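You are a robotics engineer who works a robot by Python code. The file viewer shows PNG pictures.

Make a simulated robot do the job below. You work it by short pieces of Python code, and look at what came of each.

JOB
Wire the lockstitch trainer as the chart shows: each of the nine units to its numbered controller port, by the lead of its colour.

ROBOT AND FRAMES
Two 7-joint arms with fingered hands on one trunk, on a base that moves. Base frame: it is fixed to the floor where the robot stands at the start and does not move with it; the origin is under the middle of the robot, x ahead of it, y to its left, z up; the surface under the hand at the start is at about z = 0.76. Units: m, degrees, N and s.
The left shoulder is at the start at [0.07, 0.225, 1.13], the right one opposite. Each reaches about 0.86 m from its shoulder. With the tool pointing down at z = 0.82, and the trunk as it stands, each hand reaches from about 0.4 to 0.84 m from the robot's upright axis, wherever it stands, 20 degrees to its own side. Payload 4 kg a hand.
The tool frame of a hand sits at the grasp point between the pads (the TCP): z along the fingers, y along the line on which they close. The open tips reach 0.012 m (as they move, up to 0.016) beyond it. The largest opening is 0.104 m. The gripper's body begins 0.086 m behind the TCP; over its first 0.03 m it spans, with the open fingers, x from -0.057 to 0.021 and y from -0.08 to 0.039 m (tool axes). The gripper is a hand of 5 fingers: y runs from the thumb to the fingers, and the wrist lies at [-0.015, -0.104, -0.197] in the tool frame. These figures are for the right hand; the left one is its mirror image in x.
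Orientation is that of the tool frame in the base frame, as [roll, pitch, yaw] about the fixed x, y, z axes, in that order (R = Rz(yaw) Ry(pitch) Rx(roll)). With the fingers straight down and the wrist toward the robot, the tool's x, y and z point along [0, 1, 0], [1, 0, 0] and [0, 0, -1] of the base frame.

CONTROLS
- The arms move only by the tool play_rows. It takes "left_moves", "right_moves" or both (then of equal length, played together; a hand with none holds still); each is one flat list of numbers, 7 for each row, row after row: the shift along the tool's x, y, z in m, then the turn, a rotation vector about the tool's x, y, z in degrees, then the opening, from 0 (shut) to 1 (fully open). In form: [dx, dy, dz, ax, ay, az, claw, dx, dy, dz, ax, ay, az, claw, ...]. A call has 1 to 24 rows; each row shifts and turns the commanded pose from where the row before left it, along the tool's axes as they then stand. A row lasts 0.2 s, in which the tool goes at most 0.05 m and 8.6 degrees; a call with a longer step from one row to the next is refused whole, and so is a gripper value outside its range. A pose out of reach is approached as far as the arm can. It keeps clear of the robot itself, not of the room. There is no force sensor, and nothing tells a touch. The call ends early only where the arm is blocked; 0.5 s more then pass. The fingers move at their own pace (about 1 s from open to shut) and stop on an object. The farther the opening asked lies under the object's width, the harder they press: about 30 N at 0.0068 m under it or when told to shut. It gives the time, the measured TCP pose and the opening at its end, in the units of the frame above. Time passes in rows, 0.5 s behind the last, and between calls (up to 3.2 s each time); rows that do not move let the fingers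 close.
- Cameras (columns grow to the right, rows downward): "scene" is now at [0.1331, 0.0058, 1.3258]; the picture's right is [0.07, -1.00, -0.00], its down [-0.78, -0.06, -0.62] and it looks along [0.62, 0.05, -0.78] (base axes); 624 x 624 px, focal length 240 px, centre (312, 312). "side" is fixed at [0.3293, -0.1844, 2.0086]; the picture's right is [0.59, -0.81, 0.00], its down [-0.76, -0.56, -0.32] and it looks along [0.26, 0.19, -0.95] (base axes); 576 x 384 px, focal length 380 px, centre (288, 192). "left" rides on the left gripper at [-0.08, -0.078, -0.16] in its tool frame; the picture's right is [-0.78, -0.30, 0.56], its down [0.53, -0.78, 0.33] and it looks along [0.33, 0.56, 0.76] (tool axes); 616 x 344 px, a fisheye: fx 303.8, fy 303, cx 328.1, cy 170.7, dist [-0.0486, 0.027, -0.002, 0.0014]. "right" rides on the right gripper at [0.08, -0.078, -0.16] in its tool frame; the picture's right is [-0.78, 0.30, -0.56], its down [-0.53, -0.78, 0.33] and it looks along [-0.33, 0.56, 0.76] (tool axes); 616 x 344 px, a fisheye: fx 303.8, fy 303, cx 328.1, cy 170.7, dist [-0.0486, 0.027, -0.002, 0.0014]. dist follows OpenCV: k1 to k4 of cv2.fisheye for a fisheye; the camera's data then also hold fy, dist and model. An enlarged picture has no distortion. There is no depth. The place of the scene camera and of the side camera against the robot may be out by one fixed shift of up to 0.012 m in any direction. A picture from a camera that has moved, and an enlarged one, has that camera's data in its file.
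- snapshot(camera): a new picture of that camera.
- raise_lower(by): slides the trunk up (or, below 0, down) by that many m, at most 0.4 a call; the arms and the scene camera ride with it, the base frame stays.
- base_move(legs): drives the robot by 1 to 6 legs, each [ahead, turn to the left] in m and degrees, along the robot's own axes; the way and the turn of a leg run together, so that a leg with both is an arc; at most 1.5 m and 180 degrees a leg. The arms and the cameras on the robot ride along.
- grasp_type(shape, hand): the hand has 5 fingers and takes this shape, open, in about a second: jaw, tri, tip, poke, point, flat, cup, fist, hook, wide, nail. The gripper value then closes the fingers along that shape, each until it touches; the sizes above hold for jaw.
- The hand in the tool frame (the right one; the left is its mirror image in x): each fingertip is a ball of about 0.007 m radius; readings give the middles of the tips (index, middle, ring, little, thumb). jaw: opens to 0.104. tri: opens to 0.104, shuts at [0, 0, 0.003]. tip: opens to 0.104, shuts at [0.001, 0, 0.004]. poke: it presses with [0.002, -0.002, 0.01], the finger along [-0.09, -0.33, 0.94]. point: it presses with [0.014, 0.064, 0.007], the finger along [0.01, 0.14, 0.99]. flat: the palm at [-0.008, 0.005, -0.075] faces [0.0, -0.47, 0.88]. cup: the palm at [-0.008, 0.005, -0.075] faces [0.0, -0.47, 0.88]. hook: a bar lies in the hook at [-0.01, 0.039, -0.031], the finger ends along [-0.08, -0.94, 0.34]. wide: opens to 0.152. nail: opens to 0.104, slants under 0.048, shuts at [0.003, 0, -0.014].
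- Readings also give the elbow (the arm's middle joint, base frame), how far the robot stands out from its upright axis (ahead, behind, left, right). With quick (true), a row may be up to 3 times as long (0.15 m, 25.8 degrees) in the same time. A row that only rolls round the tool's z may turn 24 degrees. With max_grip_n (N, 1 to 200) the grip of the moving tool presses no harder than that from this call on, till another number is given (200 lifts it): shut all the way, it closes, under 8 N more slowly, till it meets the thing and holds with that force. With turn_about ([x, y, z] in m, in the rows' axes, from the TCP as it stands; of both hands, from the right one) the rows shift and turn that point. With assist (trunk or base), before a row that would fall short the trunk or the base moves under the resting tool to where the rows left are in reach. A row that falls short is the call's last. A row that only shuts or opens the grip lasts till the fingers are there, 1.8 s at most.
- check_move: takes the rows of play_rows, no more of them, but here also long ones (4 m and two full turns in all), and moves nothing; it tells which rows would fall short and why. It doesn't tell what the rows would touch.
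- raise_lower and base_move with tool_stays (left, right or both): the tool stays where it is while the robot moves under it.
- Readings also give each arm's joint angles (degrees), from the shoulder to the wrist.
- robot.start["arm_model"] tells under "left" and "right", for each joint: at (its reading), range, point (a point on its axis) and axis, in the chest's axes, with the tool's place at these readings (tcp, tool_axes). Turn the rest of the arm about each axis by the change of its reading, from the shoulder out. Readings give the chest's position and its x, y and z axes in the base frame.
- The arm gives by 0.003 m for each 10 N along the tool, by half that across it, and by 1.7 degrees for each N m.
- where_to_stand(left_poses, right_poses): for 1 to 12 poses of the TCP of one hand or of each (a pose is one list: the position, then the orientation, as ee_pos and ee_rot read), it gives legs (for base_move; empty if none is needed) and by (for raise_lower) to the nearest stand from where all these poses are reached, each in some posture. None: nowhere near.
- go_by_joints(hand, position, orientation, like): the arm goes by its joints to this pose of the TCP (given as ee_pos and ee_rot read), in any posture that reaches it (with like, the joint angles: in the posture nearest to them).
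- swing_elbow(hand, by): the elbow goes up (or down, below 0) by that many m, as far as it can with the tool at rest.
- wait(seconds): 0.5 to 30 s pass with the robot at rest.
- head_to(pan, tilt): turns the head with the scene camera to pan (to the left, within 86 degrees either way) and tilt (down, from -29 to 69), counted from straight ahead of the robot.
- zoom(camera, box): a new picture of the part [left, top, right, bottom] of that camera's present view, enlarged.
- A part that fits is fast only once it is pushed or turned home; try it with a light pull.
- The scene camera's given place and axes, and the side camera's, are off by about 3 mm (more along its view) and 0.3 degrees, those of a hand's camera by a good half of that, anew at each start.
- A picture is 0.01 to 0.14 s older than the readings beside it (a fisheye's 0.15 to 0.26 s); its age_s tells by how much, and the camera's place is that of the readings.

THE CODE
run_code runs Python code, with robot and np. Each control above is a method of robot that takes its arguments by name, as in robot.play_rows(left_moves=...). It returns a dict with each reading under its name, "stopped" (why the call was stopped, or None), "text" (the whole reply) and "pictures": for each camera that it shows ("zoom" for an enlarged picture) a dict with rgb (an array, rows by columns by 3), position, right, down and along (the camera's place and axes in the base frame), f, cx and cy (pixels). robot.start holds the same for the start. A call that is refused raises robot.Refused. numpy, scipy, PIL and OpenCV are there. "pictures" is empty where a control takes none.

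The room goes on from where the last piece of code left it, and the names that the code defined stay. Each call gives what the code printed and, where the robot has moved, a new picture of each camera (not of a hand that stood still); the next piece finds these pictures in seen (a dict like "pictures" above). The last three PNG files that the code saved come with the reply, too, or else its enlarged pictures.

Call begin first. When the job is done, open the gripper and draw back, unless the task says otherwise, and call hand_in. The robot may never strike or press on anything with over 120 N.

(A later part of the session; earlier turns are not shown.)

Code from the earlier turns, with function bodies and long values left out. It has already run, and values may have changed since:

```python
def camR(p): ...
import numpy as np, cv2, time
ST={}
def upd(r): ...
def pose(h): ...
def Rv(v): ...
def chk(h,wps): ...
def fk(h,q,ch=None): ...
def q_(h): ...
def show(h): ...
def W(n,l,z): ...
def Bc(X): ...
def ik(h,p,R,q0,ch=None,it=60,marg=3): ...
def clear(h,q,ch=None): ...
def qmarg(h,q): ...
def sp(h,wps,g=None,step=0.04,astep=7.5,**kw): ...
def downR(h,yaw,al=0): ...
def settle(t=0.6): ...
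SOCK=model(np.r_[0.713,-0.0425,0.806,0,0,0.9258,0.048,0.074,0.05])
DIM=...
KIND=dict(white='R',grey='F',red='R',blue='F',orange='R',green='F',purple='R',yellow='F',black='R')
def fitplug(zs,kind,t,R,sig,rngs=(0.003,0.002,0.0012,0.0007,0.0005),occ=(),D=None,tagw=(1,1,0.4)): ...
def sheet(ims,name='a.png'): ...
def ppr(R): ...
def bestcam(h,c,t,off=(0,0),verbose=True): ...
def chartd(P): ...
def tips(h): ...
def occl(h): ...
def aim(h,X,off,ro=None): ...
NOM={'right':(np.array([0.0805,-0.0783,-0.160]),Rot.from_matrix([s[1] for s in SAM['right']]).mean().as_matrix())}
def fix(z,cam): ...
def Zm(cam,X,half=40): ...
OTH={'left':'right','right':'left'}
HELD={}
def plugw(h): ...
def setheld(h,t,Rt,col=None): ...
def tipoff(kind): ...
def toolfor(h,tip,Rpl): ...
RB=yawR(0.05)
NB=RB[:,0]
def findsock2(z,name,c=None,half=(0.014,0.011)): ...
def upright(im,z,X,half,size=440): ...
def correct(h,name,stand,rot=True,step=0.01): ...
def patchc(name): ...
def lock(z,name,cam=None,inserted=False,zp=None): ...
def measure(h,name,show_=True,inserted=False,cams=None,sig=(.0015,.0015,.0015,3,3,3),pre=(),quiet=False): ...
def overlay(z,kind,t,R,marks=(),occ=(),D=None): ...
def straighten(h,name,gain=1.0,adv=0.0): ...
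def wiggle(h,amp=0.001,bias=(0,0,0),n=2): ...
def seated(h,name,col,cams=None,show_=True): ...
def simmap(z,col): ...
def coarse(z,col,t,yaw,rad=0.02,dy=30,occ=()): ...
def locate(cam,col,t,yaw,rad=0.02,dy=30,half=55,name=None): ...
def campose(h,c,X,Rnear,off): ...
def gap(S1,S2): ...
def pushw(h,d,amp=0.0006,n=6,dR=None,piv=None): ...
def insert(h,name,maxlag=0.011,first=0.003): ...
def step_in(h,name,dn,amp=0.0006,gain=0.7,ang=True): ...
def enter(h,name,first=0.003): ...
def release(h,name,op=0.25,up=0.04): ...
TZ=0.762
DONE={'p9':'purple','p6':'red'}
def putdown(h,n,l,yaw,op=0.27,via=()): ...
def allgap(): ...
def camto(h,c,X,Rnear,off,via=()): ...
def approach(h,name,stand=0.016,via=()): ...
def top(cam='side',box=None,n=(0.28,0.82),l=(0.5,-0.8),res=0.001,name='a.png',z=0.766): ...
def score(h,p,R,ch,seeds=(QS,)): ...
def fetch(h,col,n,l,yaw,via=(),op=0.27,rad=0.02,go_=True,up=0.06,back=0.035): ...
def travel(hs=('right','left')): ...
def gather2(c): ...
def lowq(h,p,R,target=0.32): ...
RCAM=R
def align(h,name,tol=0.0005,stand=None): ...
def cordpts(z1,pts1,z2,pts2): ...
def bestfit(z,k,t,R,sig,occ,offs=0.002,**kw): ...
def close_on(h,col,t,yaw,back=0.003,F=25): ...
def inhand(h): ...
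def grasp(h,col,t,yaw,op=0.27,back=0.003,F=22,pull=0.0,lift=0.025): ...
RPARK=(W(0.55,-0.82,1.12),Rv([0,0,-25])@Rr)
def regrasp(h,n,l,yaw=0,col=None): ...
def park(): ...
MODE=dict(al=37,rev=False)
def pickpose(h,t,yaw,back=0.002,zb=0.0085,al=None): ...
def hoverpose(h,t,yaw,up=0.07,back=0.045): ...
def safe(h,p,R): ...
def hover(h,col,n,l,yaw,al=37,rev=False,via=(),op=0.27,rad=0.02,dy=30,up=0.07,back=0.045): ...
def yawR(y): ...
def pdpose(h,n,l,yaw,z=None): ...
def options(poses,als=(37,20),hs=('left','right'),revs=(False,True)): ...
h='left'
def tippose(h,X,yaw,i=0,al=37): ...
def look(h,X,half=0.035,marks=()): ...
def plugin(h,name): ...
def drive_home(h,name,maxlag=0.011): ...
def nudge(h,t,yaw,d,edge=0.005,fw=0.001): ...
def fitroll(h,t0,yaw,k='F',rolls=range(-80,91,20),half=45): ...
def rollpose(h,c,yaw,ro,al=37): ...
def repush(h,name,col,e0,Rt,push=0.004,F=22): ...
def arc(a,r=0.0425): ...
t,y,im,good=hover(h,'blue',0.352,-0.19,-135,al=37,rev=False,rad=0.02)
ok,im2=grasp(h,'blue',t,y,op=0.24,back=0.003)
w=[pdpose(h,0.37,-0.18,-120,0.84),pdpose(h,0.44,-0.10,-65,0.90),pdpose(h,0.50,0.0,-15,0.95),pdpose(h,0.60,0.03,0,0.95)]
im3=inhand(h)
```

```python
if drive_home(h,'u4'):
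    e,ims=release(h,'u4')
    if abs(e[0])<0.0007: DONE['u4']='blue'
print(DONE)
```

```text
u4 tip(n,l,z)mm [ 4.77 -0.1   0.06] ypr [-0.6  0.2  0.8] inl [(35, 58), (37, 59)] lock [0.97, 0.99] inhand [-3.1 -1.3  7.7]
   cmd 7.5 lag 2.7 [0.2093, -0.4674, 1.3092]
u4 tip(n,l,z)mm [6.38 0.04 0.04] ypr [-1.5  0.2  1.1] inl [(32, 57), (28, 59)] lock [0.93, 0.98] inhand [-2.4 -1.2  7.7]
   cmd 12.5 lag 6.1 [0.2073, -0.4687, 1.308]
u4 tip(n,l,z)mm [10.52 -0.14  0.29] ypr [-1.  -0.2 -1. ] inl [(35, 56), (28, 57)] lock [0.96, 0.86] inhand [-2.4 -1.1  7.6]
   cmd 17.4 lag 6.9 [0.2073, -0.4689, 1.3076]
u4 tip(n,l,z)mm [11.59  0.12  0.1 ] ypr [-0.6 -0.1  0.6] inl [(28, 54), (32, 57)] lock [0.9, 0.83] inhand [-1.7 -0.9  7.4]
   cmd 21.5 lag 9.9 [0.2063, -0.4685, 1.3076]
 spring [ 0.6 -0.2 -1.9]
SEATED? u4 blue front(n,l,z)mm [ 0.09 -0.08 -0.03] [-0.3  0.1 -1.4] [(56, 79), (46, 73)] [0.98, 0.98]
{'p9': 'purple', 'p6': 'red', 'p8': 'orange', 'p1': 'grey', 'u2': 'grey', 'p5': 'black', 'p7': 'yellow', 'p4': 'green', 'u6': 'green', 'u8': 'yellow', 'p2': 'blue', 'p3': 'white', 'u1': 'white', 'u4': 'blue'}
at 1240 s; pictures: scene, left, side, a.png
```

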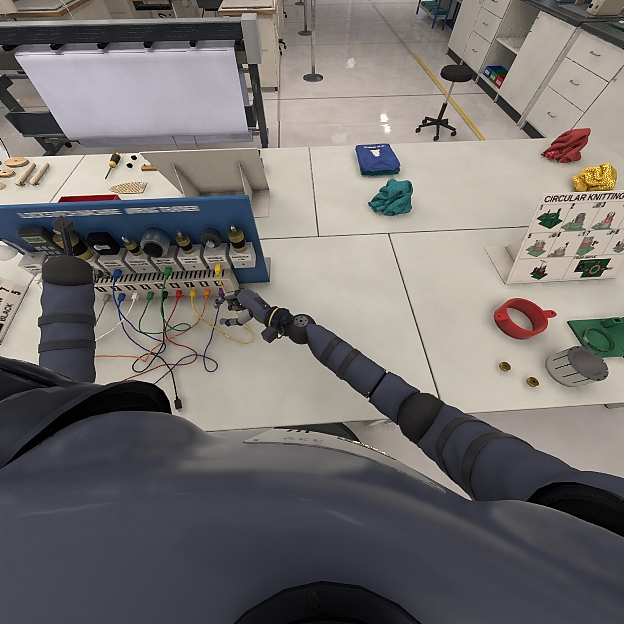

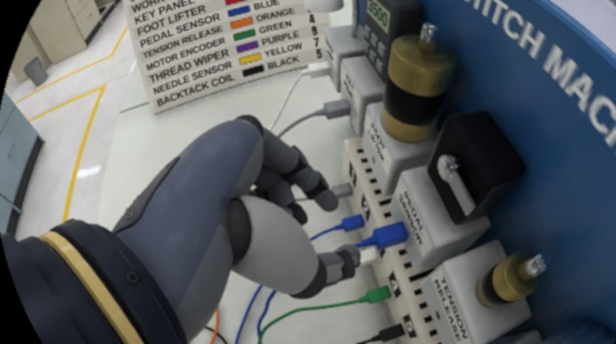

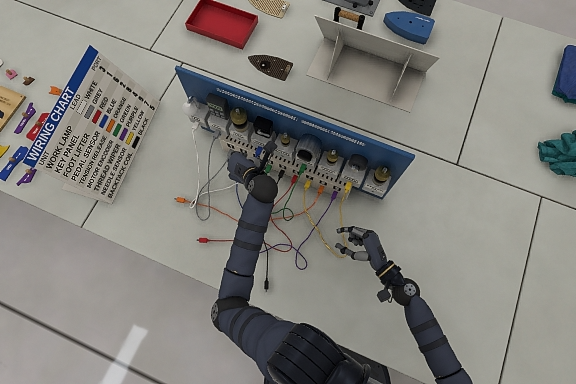

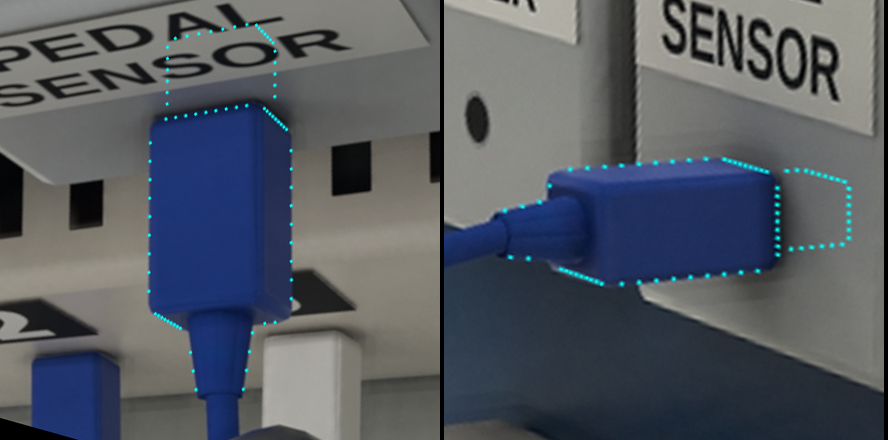

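```python
sp(h,[(W(0.54,0.03,0.98),downR(h,0,37)),(W(0.42,0.22,0.95),downR(h,-30,37))])
park(); settle(); show('right')
top('side',n=(0.28,0.76),l=(0.35,-0.45),res=0.0008,name='a.png')
top('side',n=(0.42,0.64),l=(0.08,-0.26),res=0.00033,name='b.png')
top('scene',n=(0.42,0.64),l=(0.08,-0.26),res=0.00033,name='c.png');
```

```text
right pos [0.7235, -0.6754, 1.1192] rot [125.1, -49.1, 152.4] w 0.0279 q [19.6, 51.5, -22.7, 95.1, 141.8, -45.6, -35.9] elb [0.3446, -0.9517, 1.1179] chest [0.2093, -0.4683, 1.3087]
at 1247 s; pictures: scene, right, left, side, a.png, b.png, c.png
```

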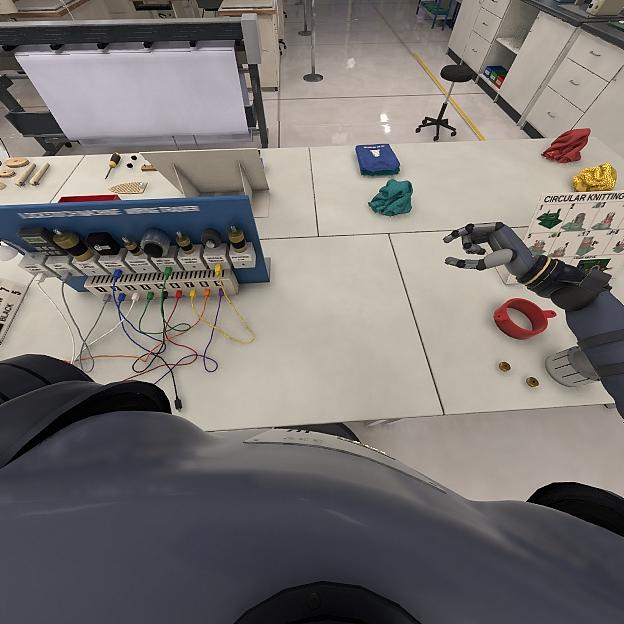

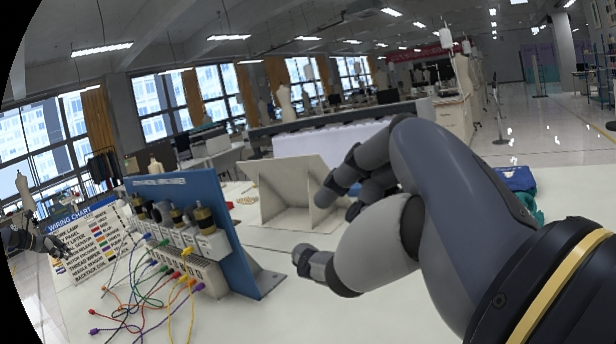

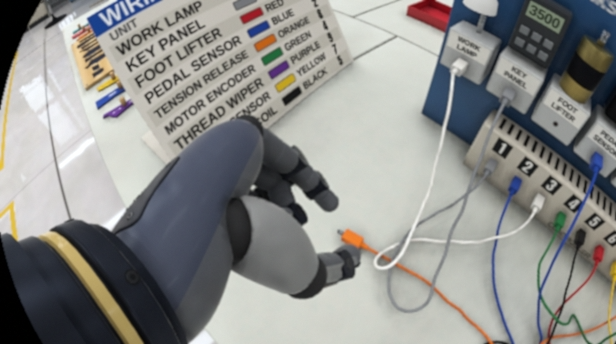

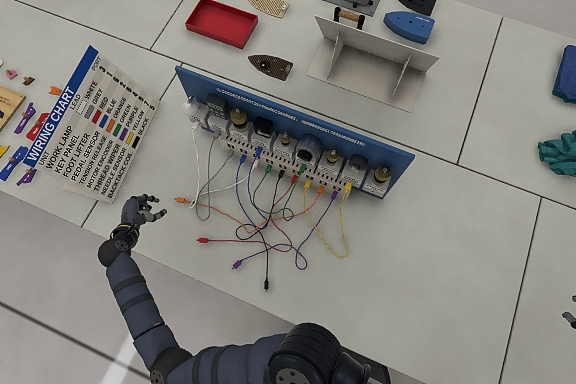

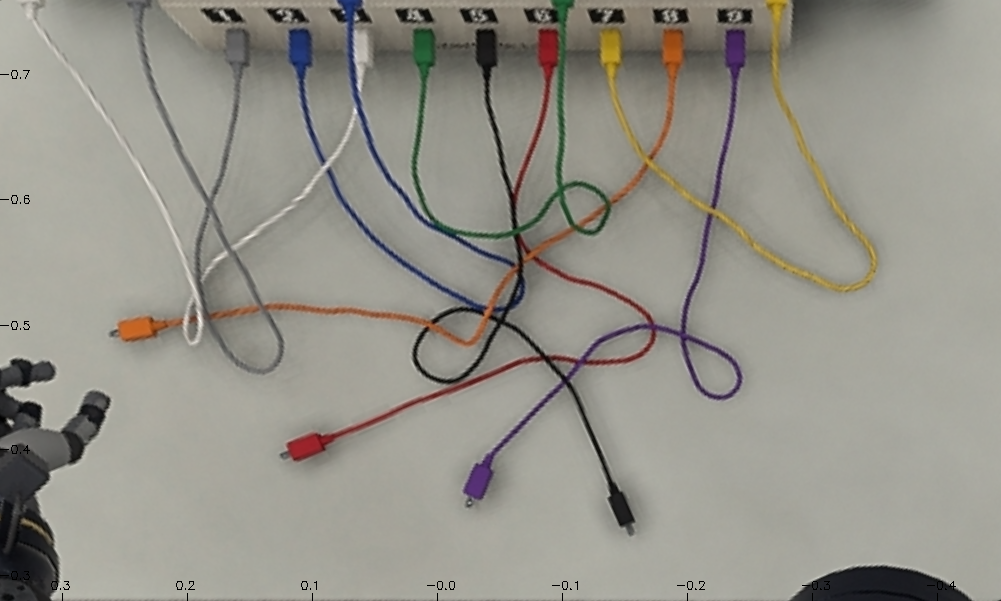

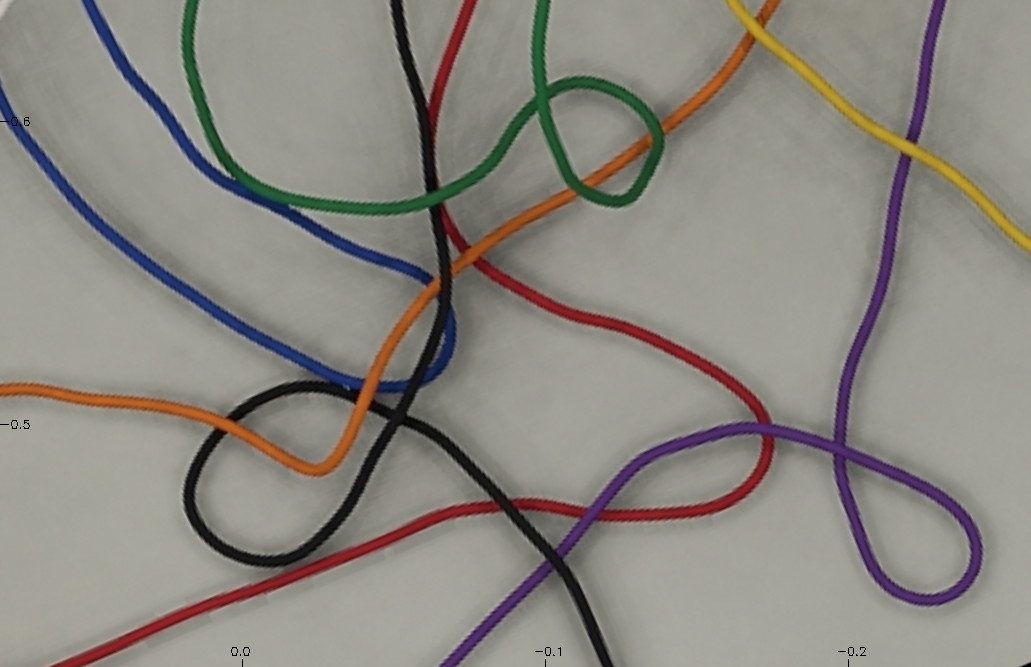

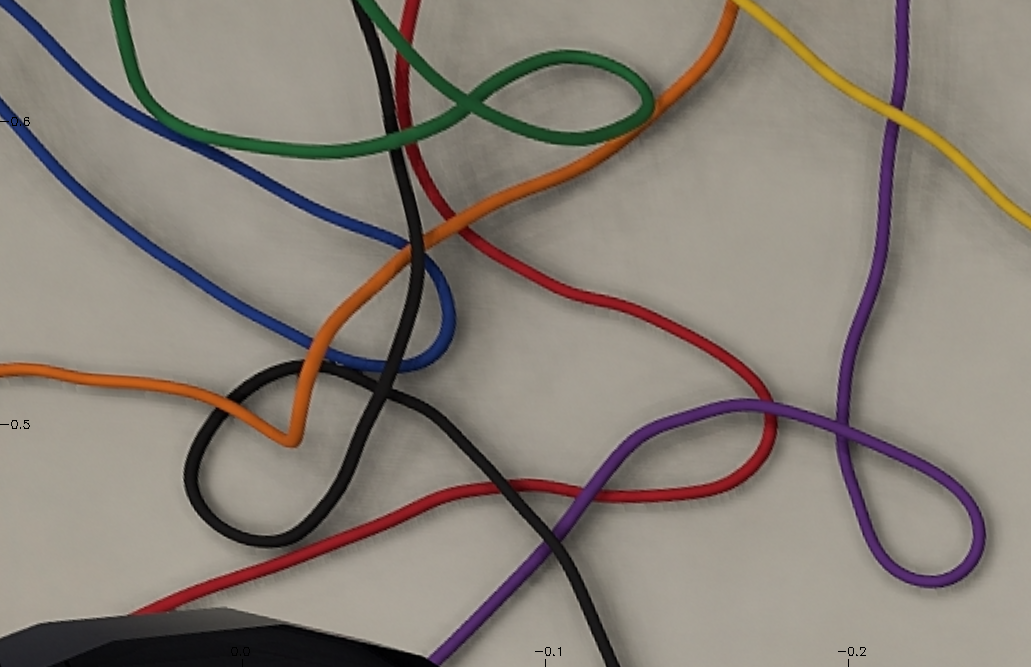

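```python
def approach(h,name,stand=0.016,via=()):
    ro=ppr(plugw(h)[1])[2]; st=90 if KIND[HELD[h]['col']]=='R' else 180
    Rg=RB@Rv([st*round(ro/st),0,0])
    p,R=toolfor(h,SOCK[name]-stand*NB,Rg); sp(h,list(via)+[(p-0.035*NB+[0,0,0.012],R),(p,R)],step=0.02,astep=5); settle(); show(h)
ROLL={}
def seated(h,name,col,cams=None,show_=True):
    k=KIND[col]; s=SOCK[name]; t=s-NB*DIM[k]['L']/2; zs=[]; info=[]
    for c in (cams or [h,OTH[h]]):
        hf=48 if c==h else 40 if c in NOM else 52 if c=='scene' else 32
        z=Zm(c,t+0.008*NB,hf); zp=Zm(c,patchc(name),hf+8) if c==h else z
        z2,d,q=lock(z,name,c,True,zp); info.append(round(q,2)); zs.append(z2 if q>0.7 else z)
    t,Rt,q=fitplug(zs,k,t,RB@Rv([ROLL.get(name,0),0,0]),[.002,.001,.001,5 if k=='F' else 10,3,3],occ=occl(h),tagw=(1,0,0.5))
    e=(t+Rt[:,0]*DIM[k]['L']/2-s)@RB; print('SEATED?',name,col,'front(n,l,z)mm',np.round(e*1000,2),ppr(Rt),q,info)
    ims=[upright(overlay(z,k,t,Rt,occ=occl(h)),z,t,0.028*z['f']/(camR(z)[:,2]@(t-z['position']))) for z in zs]
    if show_: sheet(ims)
    return e,ims
MODE['roll']=0
MODE.update(al=37,rev=False); t0=W(0.35,-0.14,TZ+0.006); p,R=hoverpose(h,t0,-158); safe(h,p,R)
via=[(W(0.44,0.02,0.88),downR(h,-70,37))]
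print(chk(h,via+[(p,R)])[:200]); sp(h,via+[(p,R)],g=0.25); settle(); show(h)
tb,Rb,im=fitroll(h,t0,-158,k='R',rolls=(0,90),half=55); sheet([im])
```

```text
every row is in reach
left fingertips at the last pose, as now bent (base frame): [[0.422, -0.047, 0.842], [0.439, -0.005, 0.877], [0.452, 0.008, 0.874], [0.462, 0.016, 0.873], [0.399, -0.013, 0.843]]
left pos [0.4132, -0.0303, 0.8454] rot [179.9, 37.2, 35.2] w 0.0251 q [-29.2, 43.7, 26.1, 78.6, 95.6, -99.8, -70.3] elb [0.201, -0.0094, 1.0964] chest [0.2086, -0.4681, 1.3083]
fitroll [ 0.3496 -0.1431  0.7692] [-157.4   -1.1   89.8] [(63, 65)]
at 1253 s; pictures: scene, left, side, a.png
```

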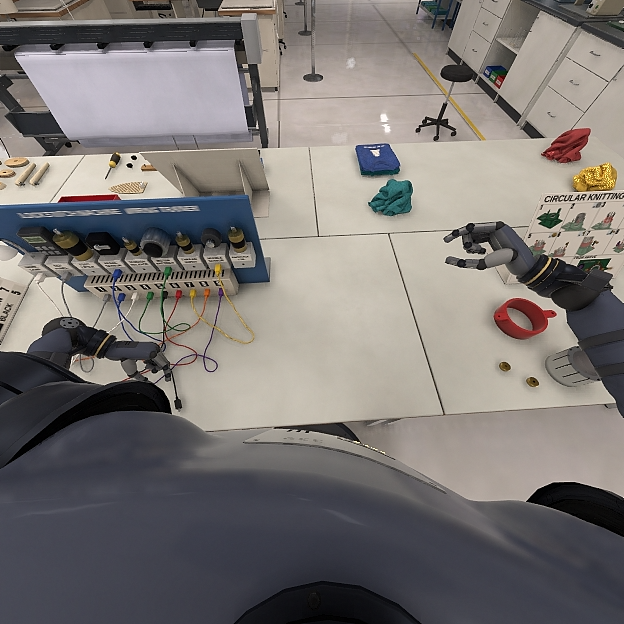

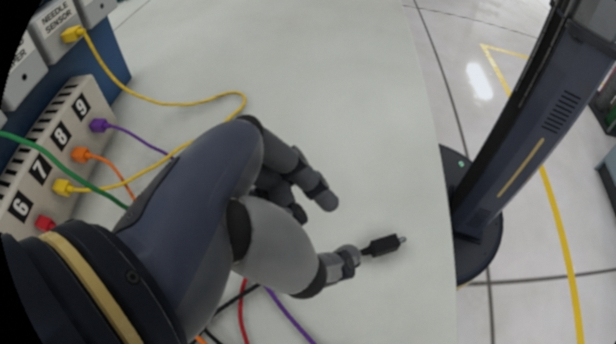

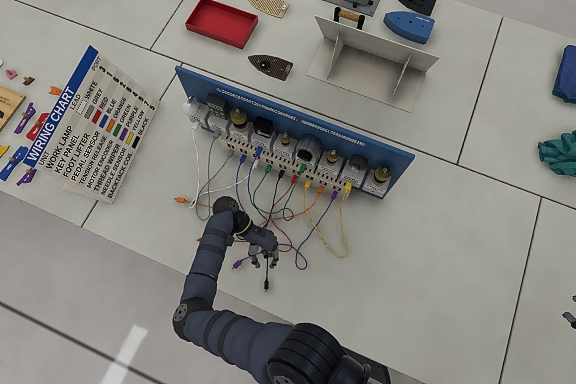

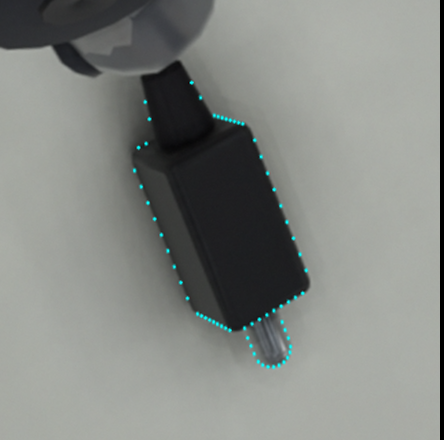

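```python
MODE['roll']=90
ok,im2=grasp(h,'black',tb,-157.4,op=0.23,back=0.002); print(ok); sheet([im2],'b.png')
assert ok
w=[pdpose(h,0.35,-0.18,-135,0.83),pdpose(h,0.36,-0.27,-100,0.86),pdpose(h,0.38,-0.35,-80,0.87)]
print(chk(h,w)[:200]); sp(h,w,step=0.02); settle(); show(h)
top('scene',n=(0.28,0.76),l=(0.15,-0.55),res=0.0007,name='a.png');
```

```text
refit [-1.1 -0.   0. ] [-157.3   -1.1   90.2] [(42, 48)]
 held w 0.0054 inhand [-2.3 -2.   7.3] [-161.3   -1.1   89.1] [(44, 47)]
  w1 0.0053 [-0.0022, 0.0091, 0.005] [-0.0004, -0.0132, 0.0027]
True
every row is in reach
left fingertips at the last pose, as now bent (base frame): [[0.459, -0.249, 0.874], [0.426, -0.213, 0.917], [0.417, -0.198, 0.912], [0.411, -0.187, 0.909], [0.438, -0.257, 0.875
left pos [0.4486, -0.2492, 0.8758] rot [179.7, 38.4, 116.8] w 0.0056 q [-59.3, -7.5, 19.6, 132.3, 57.1, -34.6, -5.1] elb [0.0185, -0.266, 1.1236] chest [0.2104, -0.4688, 1.3082]
at 1264 s; pictures: scene, left, side, b.png, a.png
```

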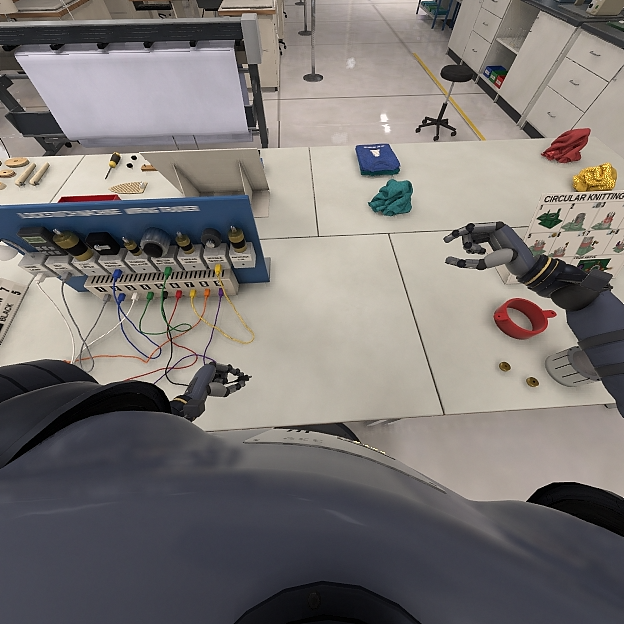

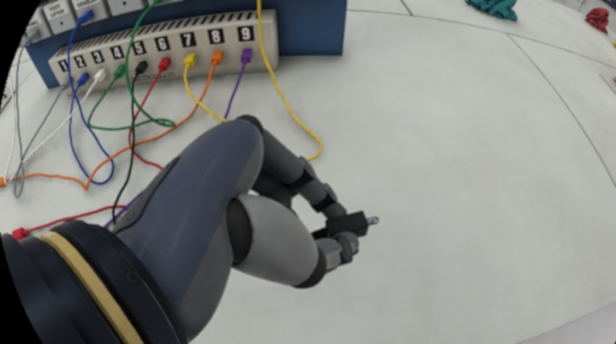

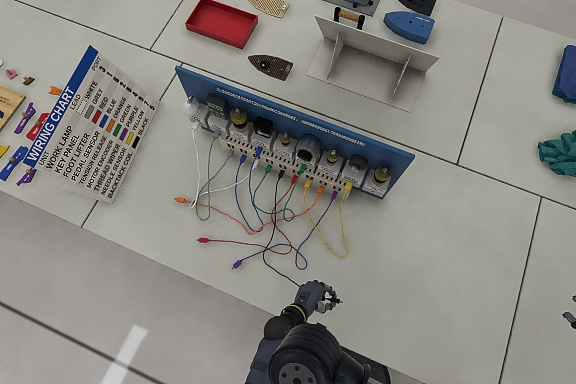

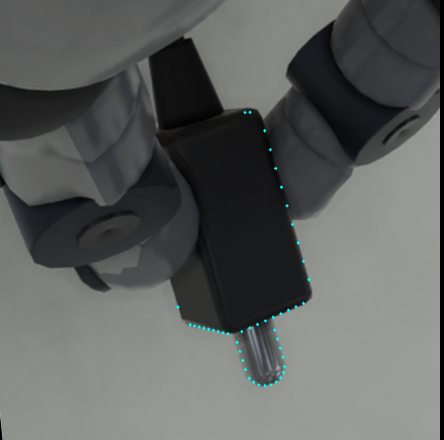

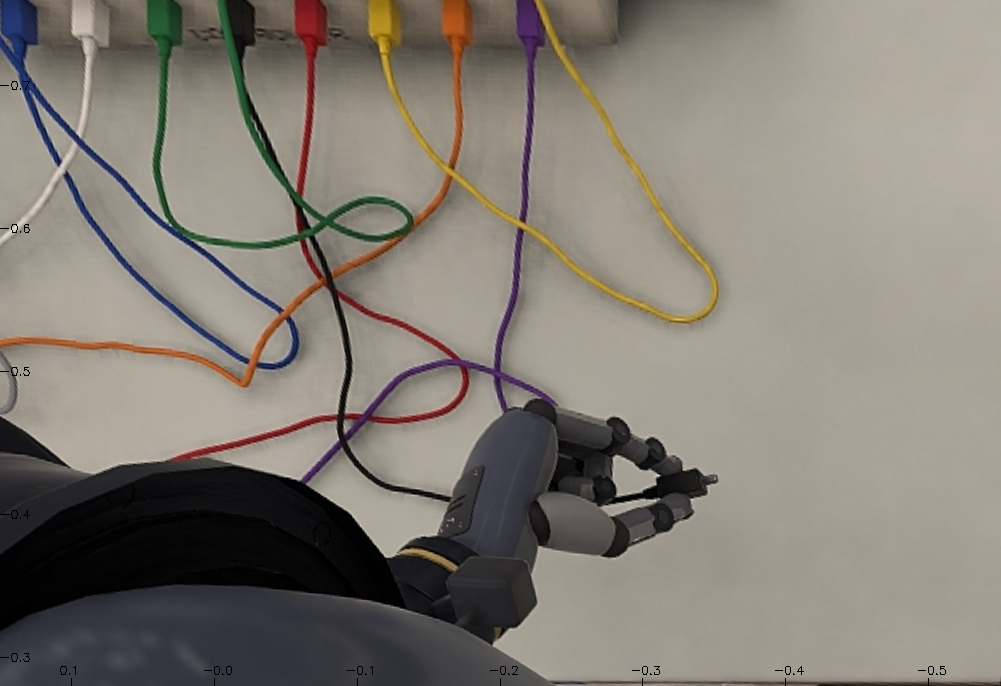

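```python
upd(robot.raise_lower(by=0.07))
for ww in [pdpose(h,0.50,-0.37,-45,0.945),pdpose(h,0.585,-0.345,0,0.945)]:
    sp(h,[ww],step=0.02); print(np.round(q_(h)))
settle(); im=inhand(h); show(h)
p,R=toolfor(h,SOCK['u9']+0.011*NB,RB@Rv([90,0,0])); q,ok=ik(h,p,R,q_(h)); print(ok,np.round(q),qmarg(h,q),np.round(clear(h,q),3))
sheet([im],'b.png'); top('side',n=(0.28,0.76),l=(0.15,-0.55),res=0.0007,name='a.png');
```

```text
[-38.  14. -12. 130. -38. -55. 109.]
[ -9.   2. -17. 112. -52. -96. 132.]
 held w 0.0056 inhand [-2.8 -1.2  7.6] [ 3.4  3.1 88.8] [(37, 45)]
left pos [0.6417, -0.2028, 0.9495] rot [179.9, 38.2, -163.0] w 0.0056 q [-9.3, 2.5, -17.3, 111.8, -51.9, -95.9, 131.6] elb [0.2531, -0.237, 1.0516] chest [0.21, -0.4682, 1.3786]
True [  8.   4. -12.  91. -44. -89. 127.] 25.967399395657168 [0.776 0.027 0.174]
at 1272 s; pictures: scene, right, left, side, b.png, a.png
```

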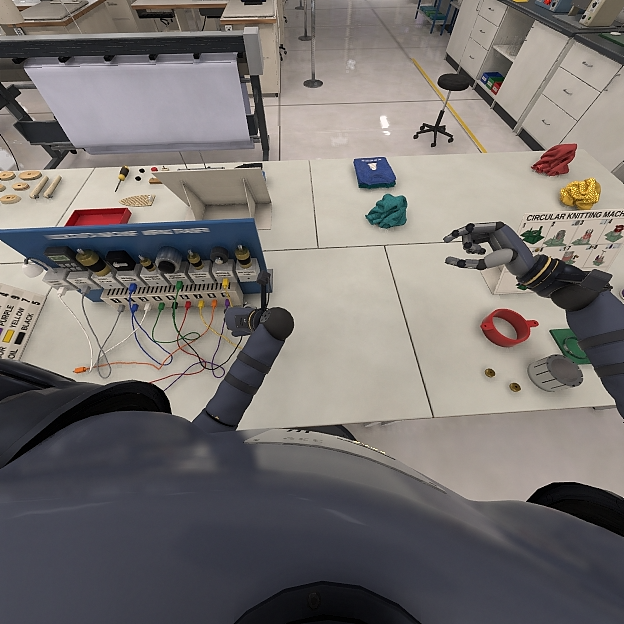

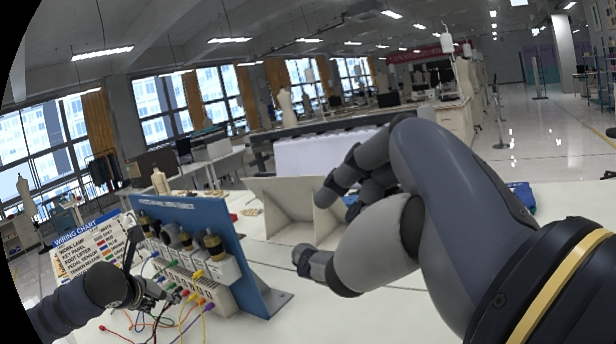

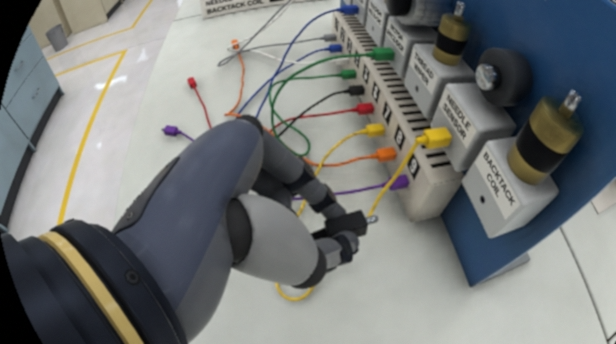

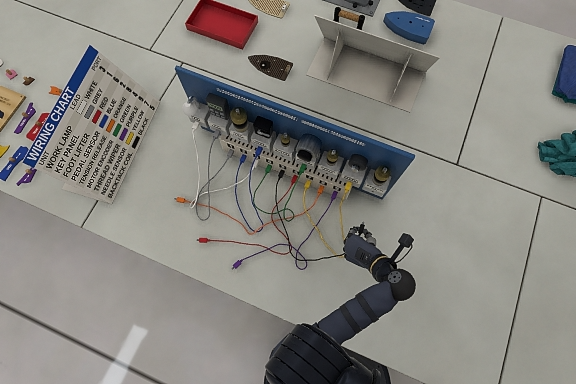

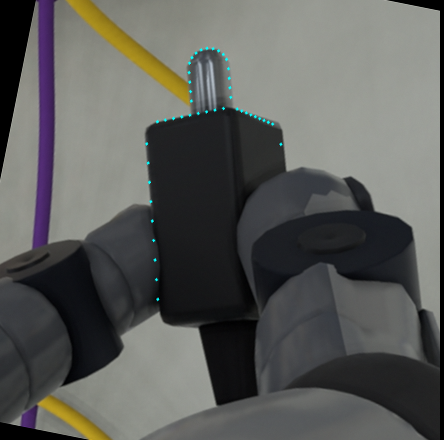

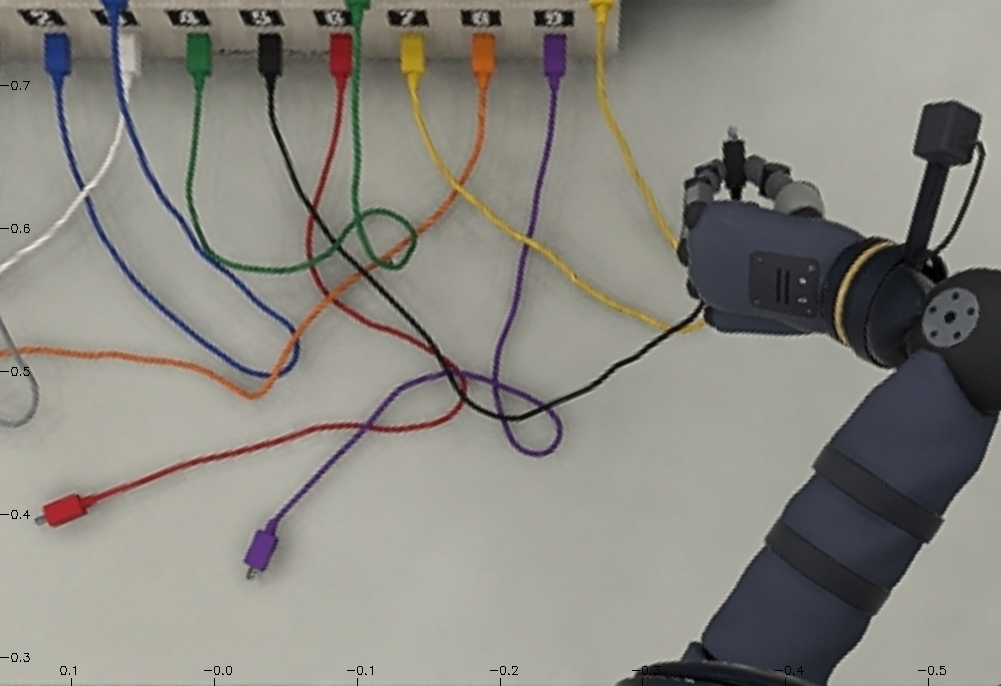

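```python
approach(h,'u9',0.016); ROLL['u9']=90
pl,Rl=campose('right',W(0.45,-0.74,1.0),SOCK['u9'],RCAM,(-60,-30)); print(np.round(Bc(pl),3)); q,ok=ik('right',pl,Rl,q_('right')); print(ok,np.round(q),np.round(Bc(fk('right',q)[2][[3,5]]),2).tolist())
camto('right',(0.45,-0.74,1.0),SOCK['u9'],RCAM,(-60,-30),via=[W(0,-0.06,0.12)]); show('right')
print(align(h,'u9',tol=0.0005))
```

```text
left pos [0.7259, -0.1775, 0.9301] rot [178.2, 35.3, -167.1] w 0.0045 q [5.5, 9.9, -18.9, 96.3, -39.5, -94.9, 131.7] elb [0.3427, -0.1999, 1.0574] chest [0.2101, -0.4683, 1.3787]
[ 0.562 -0.604  0.914]
True [ 20.  13. -38.  54. 131. -56. -72.] [[0.21, -0.84, 1.08], [0.48, -0.81, 0.93]]
 cam gap 0.154 [1.118 0.272 0.127] True
 now 0.154 [1.118 0.271 0.126]
right pos [0.6858, -0.4608, 0.9137] rot [129.2, -47.3, 161.2] w 0.0279 q [20.2, 12.4, -36.0, 53.1, 129.2, -57.1, -71.7] elb [0.3956, -0.76, 1.0808] chest [0.2101, -0.4683, 1.3788]
u9 tip(n,l,z)mm [-17.05   0.38   1.39] ypr [-0.6  1.6 89.6] inl [(34, 48), (44, 53)] lock [0.94, 0.95] inhand [-2.6 -1.9  7.1]
u9 tip(n,l,z)mm [-6.48 -0.86 -0.55] ypr [-1.3 -0.1 88.9] inl [(28, 48), (36, 53)] lock [0.95, 0.96] inhand [-2.5 -1.7  7.4]
u9 tip(n,l,z)mm [-6.31  1.12  0.16] ypr [ 0.4  0.  89.1] inl [(35, 48), (37, 50)] lock [0.95, 0.96] inhand [-2.8 -2.1  6.6]
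u9 tip(n,l,z)mm [-6.32  1.21  0.13] ypr [ 0.7 -0.1 89.2] inl [(36, 48), (39, 50)] lock [0.95, 0.96] inhand [-2.8 -2.1  6.6]
u9 tip(n,l,z)mm [-5.52 -0.19 -0.11] ypr [ 0.7 -1.5 89.9] inl [(28, 47), (31, 51)] lock [0.95, 0.95] inhand [-2.5 -1.8  7.3]
True
at 1282 s; pictures: scene, right, left, side, a.png
```

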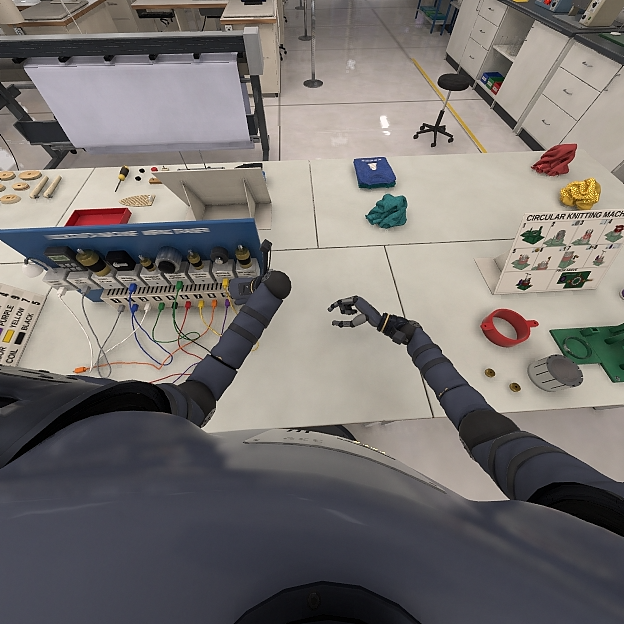

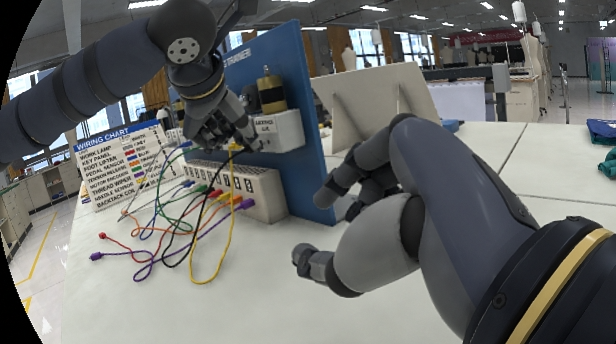

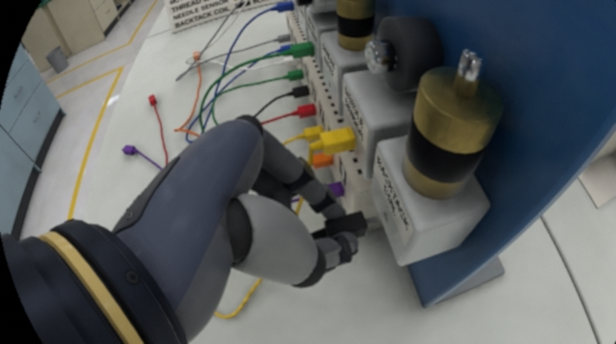

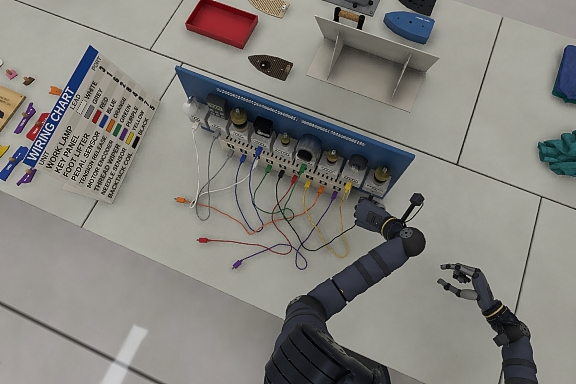

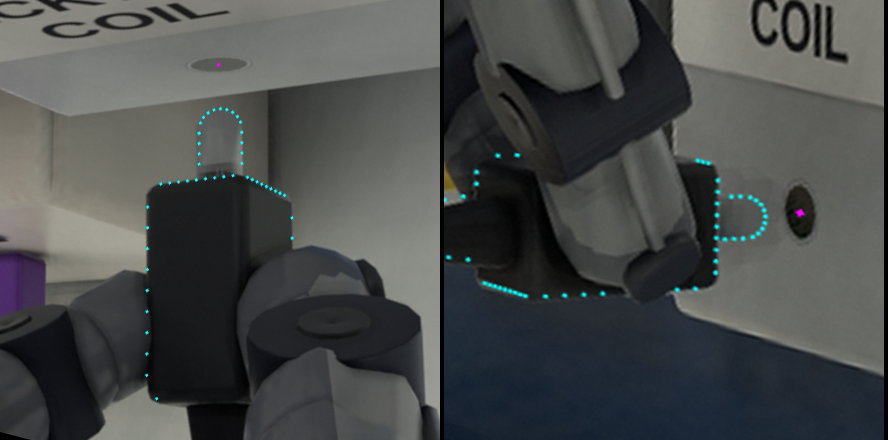

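```python
e=enter(h,'u9',first=0.003)
if e[0]>0.0009:
    print(drive_home(h,'u9'))
else: sheet(HELD[h]['ims'])
```

```text
u9 tip(n,l,z)mm [ 1.52  0.04 -0.01] ypr [ 1.3 -1.3 90.7] inl [(32, 46), (33, 49)] lock [0.98, 0.9] inhand [-2.1 -1.5  7.3]
u9 tip(n,l,z)mm [ 4.19 -0.23  0.2 ] ypr [-0.6 -1.1 89.1] inl [(29, 45), (36, 53)] lock [0.97, 0.83] inhand [-1.1 -1.1  7.3]
   cmd 8.0 lag 3.8 [0.2077, -0.468, 1.3784]
u9 tip(n,l,z)mm [ 5.65  0.14 -0.1 ] ypr [-2.  -1.3 88.7] inl [(32, 46), (37, 52)] lock [0.95, 0.78] inhand [-0.4 -1.4  6.2]
   cmd 13.0 lag 7.3 [0.2069, -0.4692, 1.3786]
NOLOCK right 0.6453661918640137
u9 tip(n,l,z)mm [10.4   0.49 -0.99] ypr [ 1.3 -0.1 89.7] inl [(18, 45), (28, 47)] lock [0.9, 0.65] inhand [-0.5 -1.1  7.6]
   cmd 16.7 lag 6.3 [0.2074, -0.469, 1.3782]
True
at 1290 s; pictures: scene, left, side, a.png
```

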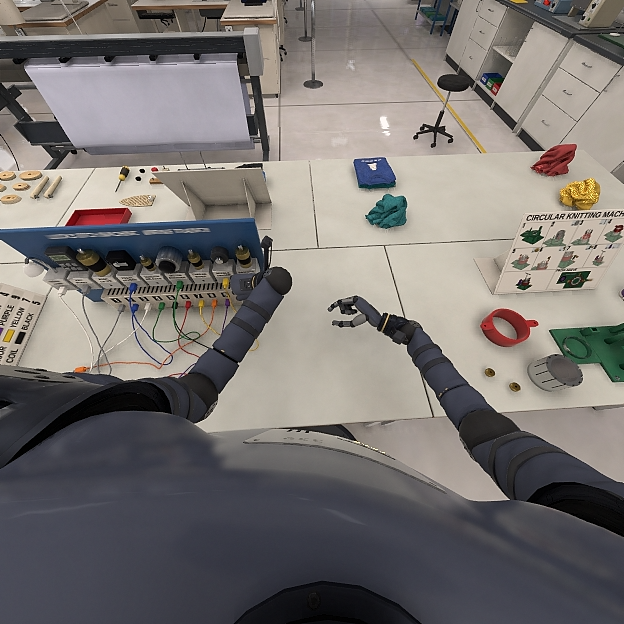

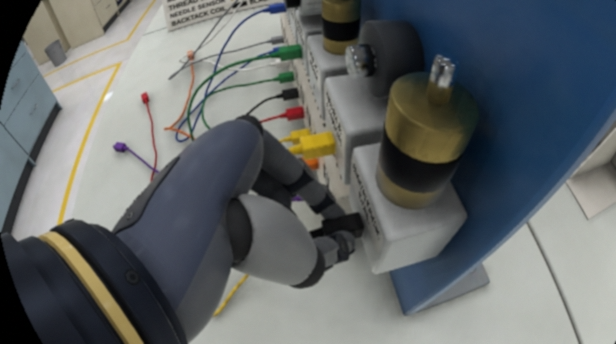

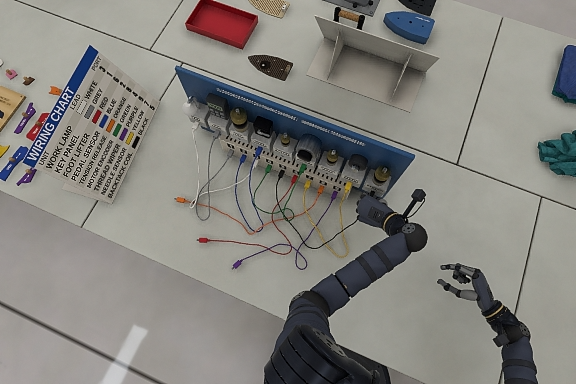

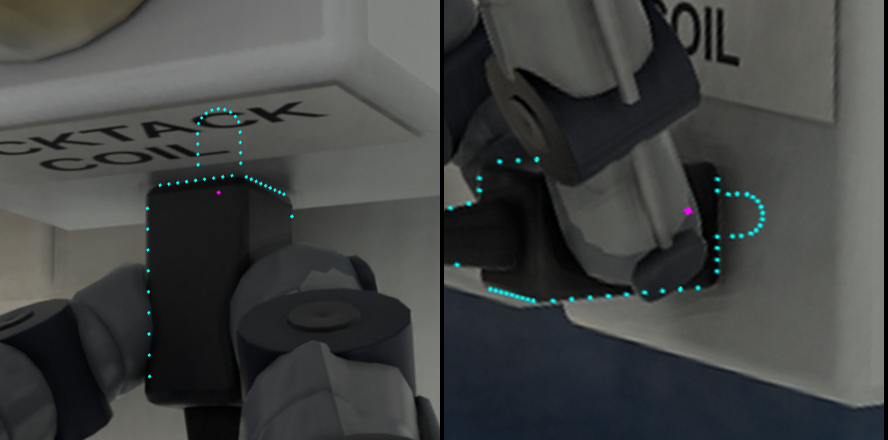

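```python
e,ims=release(h,'u9',op=0.22); sheet(ims,'b.png')
if abs(e[0])<0.0007: DONE['u9']='black'
MODE['roll']=0
sp(h,[(W(0.55,-0.36,0.98),downR(h,-10,37))])
sp('right',[(pose('right')[0]+W(0,-0.08,0.12),pose('right')[1]),(RPARK[0]+[0,0,0.07],RPARK[1])]); settle()
top('side',n=(0.28,0.76),l=(0.35,-0.45),res=0.0008,name='a.png');
```

```text
spring [ 0.4 -0.4 -0.1]
SEATED? u9 black front(n,l,z)mm [ 0.61 -0.59 -0.48] [-0.9  0.1 80.7] [(29, 68), (35, 66)] [0.96, 0.98]
at 1300 s; pictures: scene, right, left, side, b.png, a.png
```

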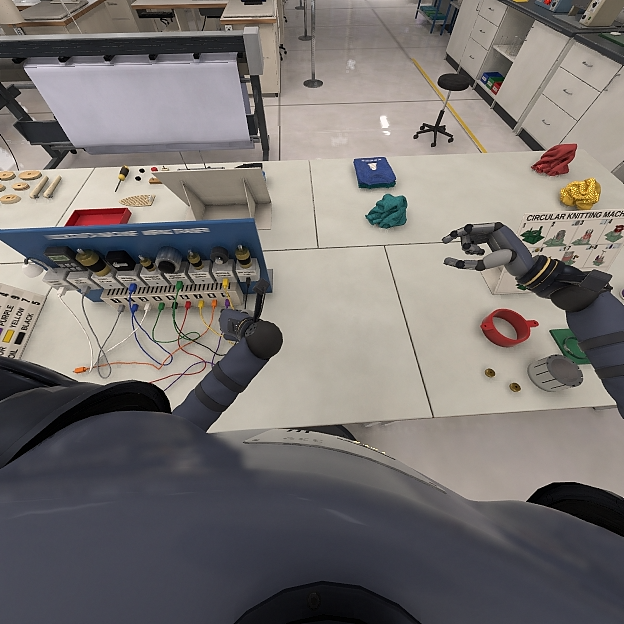

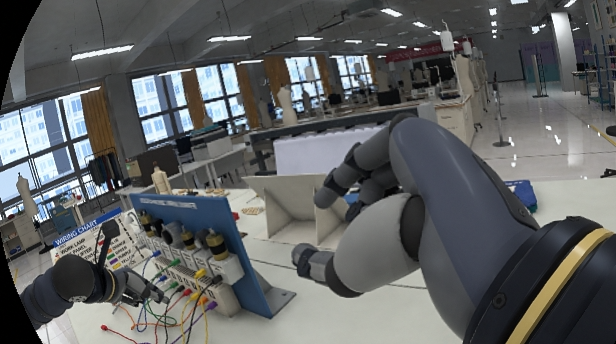

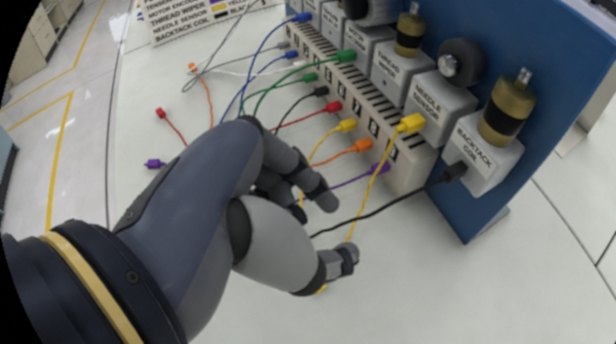

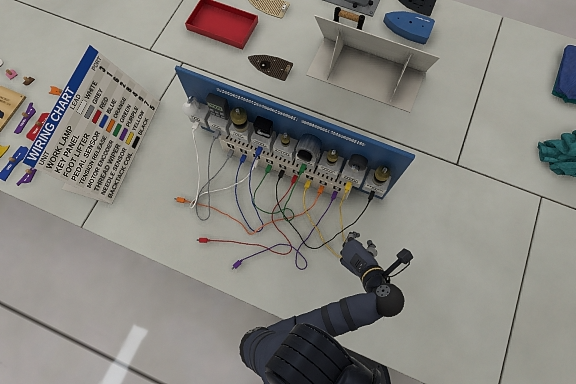

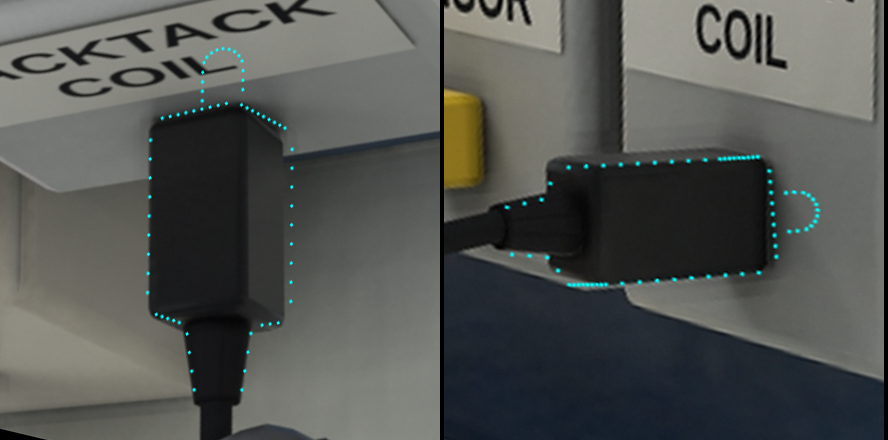

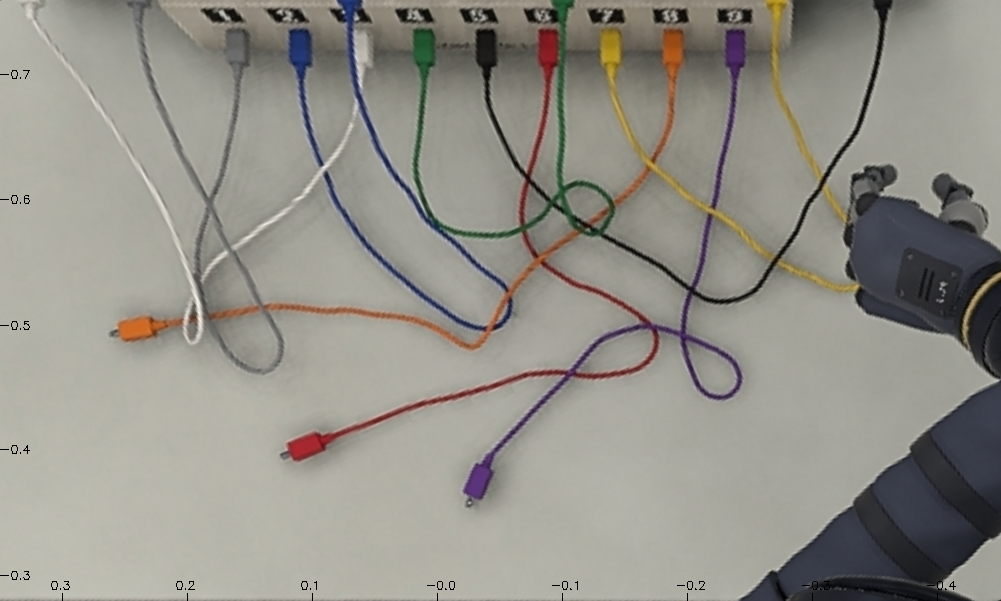

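```python
sp(h,[(W(0.48,-0.2,0.96),downR(h,-20,37)),(W(0.44,0.0,0.95),downR(h,-10,37))]); upd(robot.raise_lower(by=1.308-ST['chest position'][2])); show(h)
options([(0.40,0.105,108),(0.40,0.105,70),(0.497,0.243,97),(0.497,0.243,70),(0.375,-0.032,160),(0.36,-0.06,-150)],als=(37,),hs=('left',))
```

```text
left pos [0.4297, 0.0952, 0.882] rot [179.8, 37.1, -176.9] w 0.0224 q [-63.4, 22.3, 33.6, 118.7, -10.3, -38.6, 126.6] elb [0.0337, -0.0972, 1.1589] chest [0.2091, -0.4684, 1.3075]
left fwd 37   3 b0.12 [10, 21, 55, 54, -41, -101, 169] |  25 b0.21 [0, 2, 62, 81, -50, -74, 137] | --- |  21 b0.12 [20, 36, 60, 24, -58, -60, 151] |   9 b0.13 [54, 62, -138, 51, -23, 74, 50] |  43 b0.24 [4, 73, -76, 52, -9, 72, 69]
left rev 37  20 b0.27 [-31, 48, 20, 22, -31, 68, 109] | --- | --- | --- |  10 b0.34 [-56, 7, 32, 99, -19, -10, 113] |  18 b0.31 [-45, 3, 17, 109, -40, -68, 154]
at 1304 s; pictures: scene, right, left, side
```

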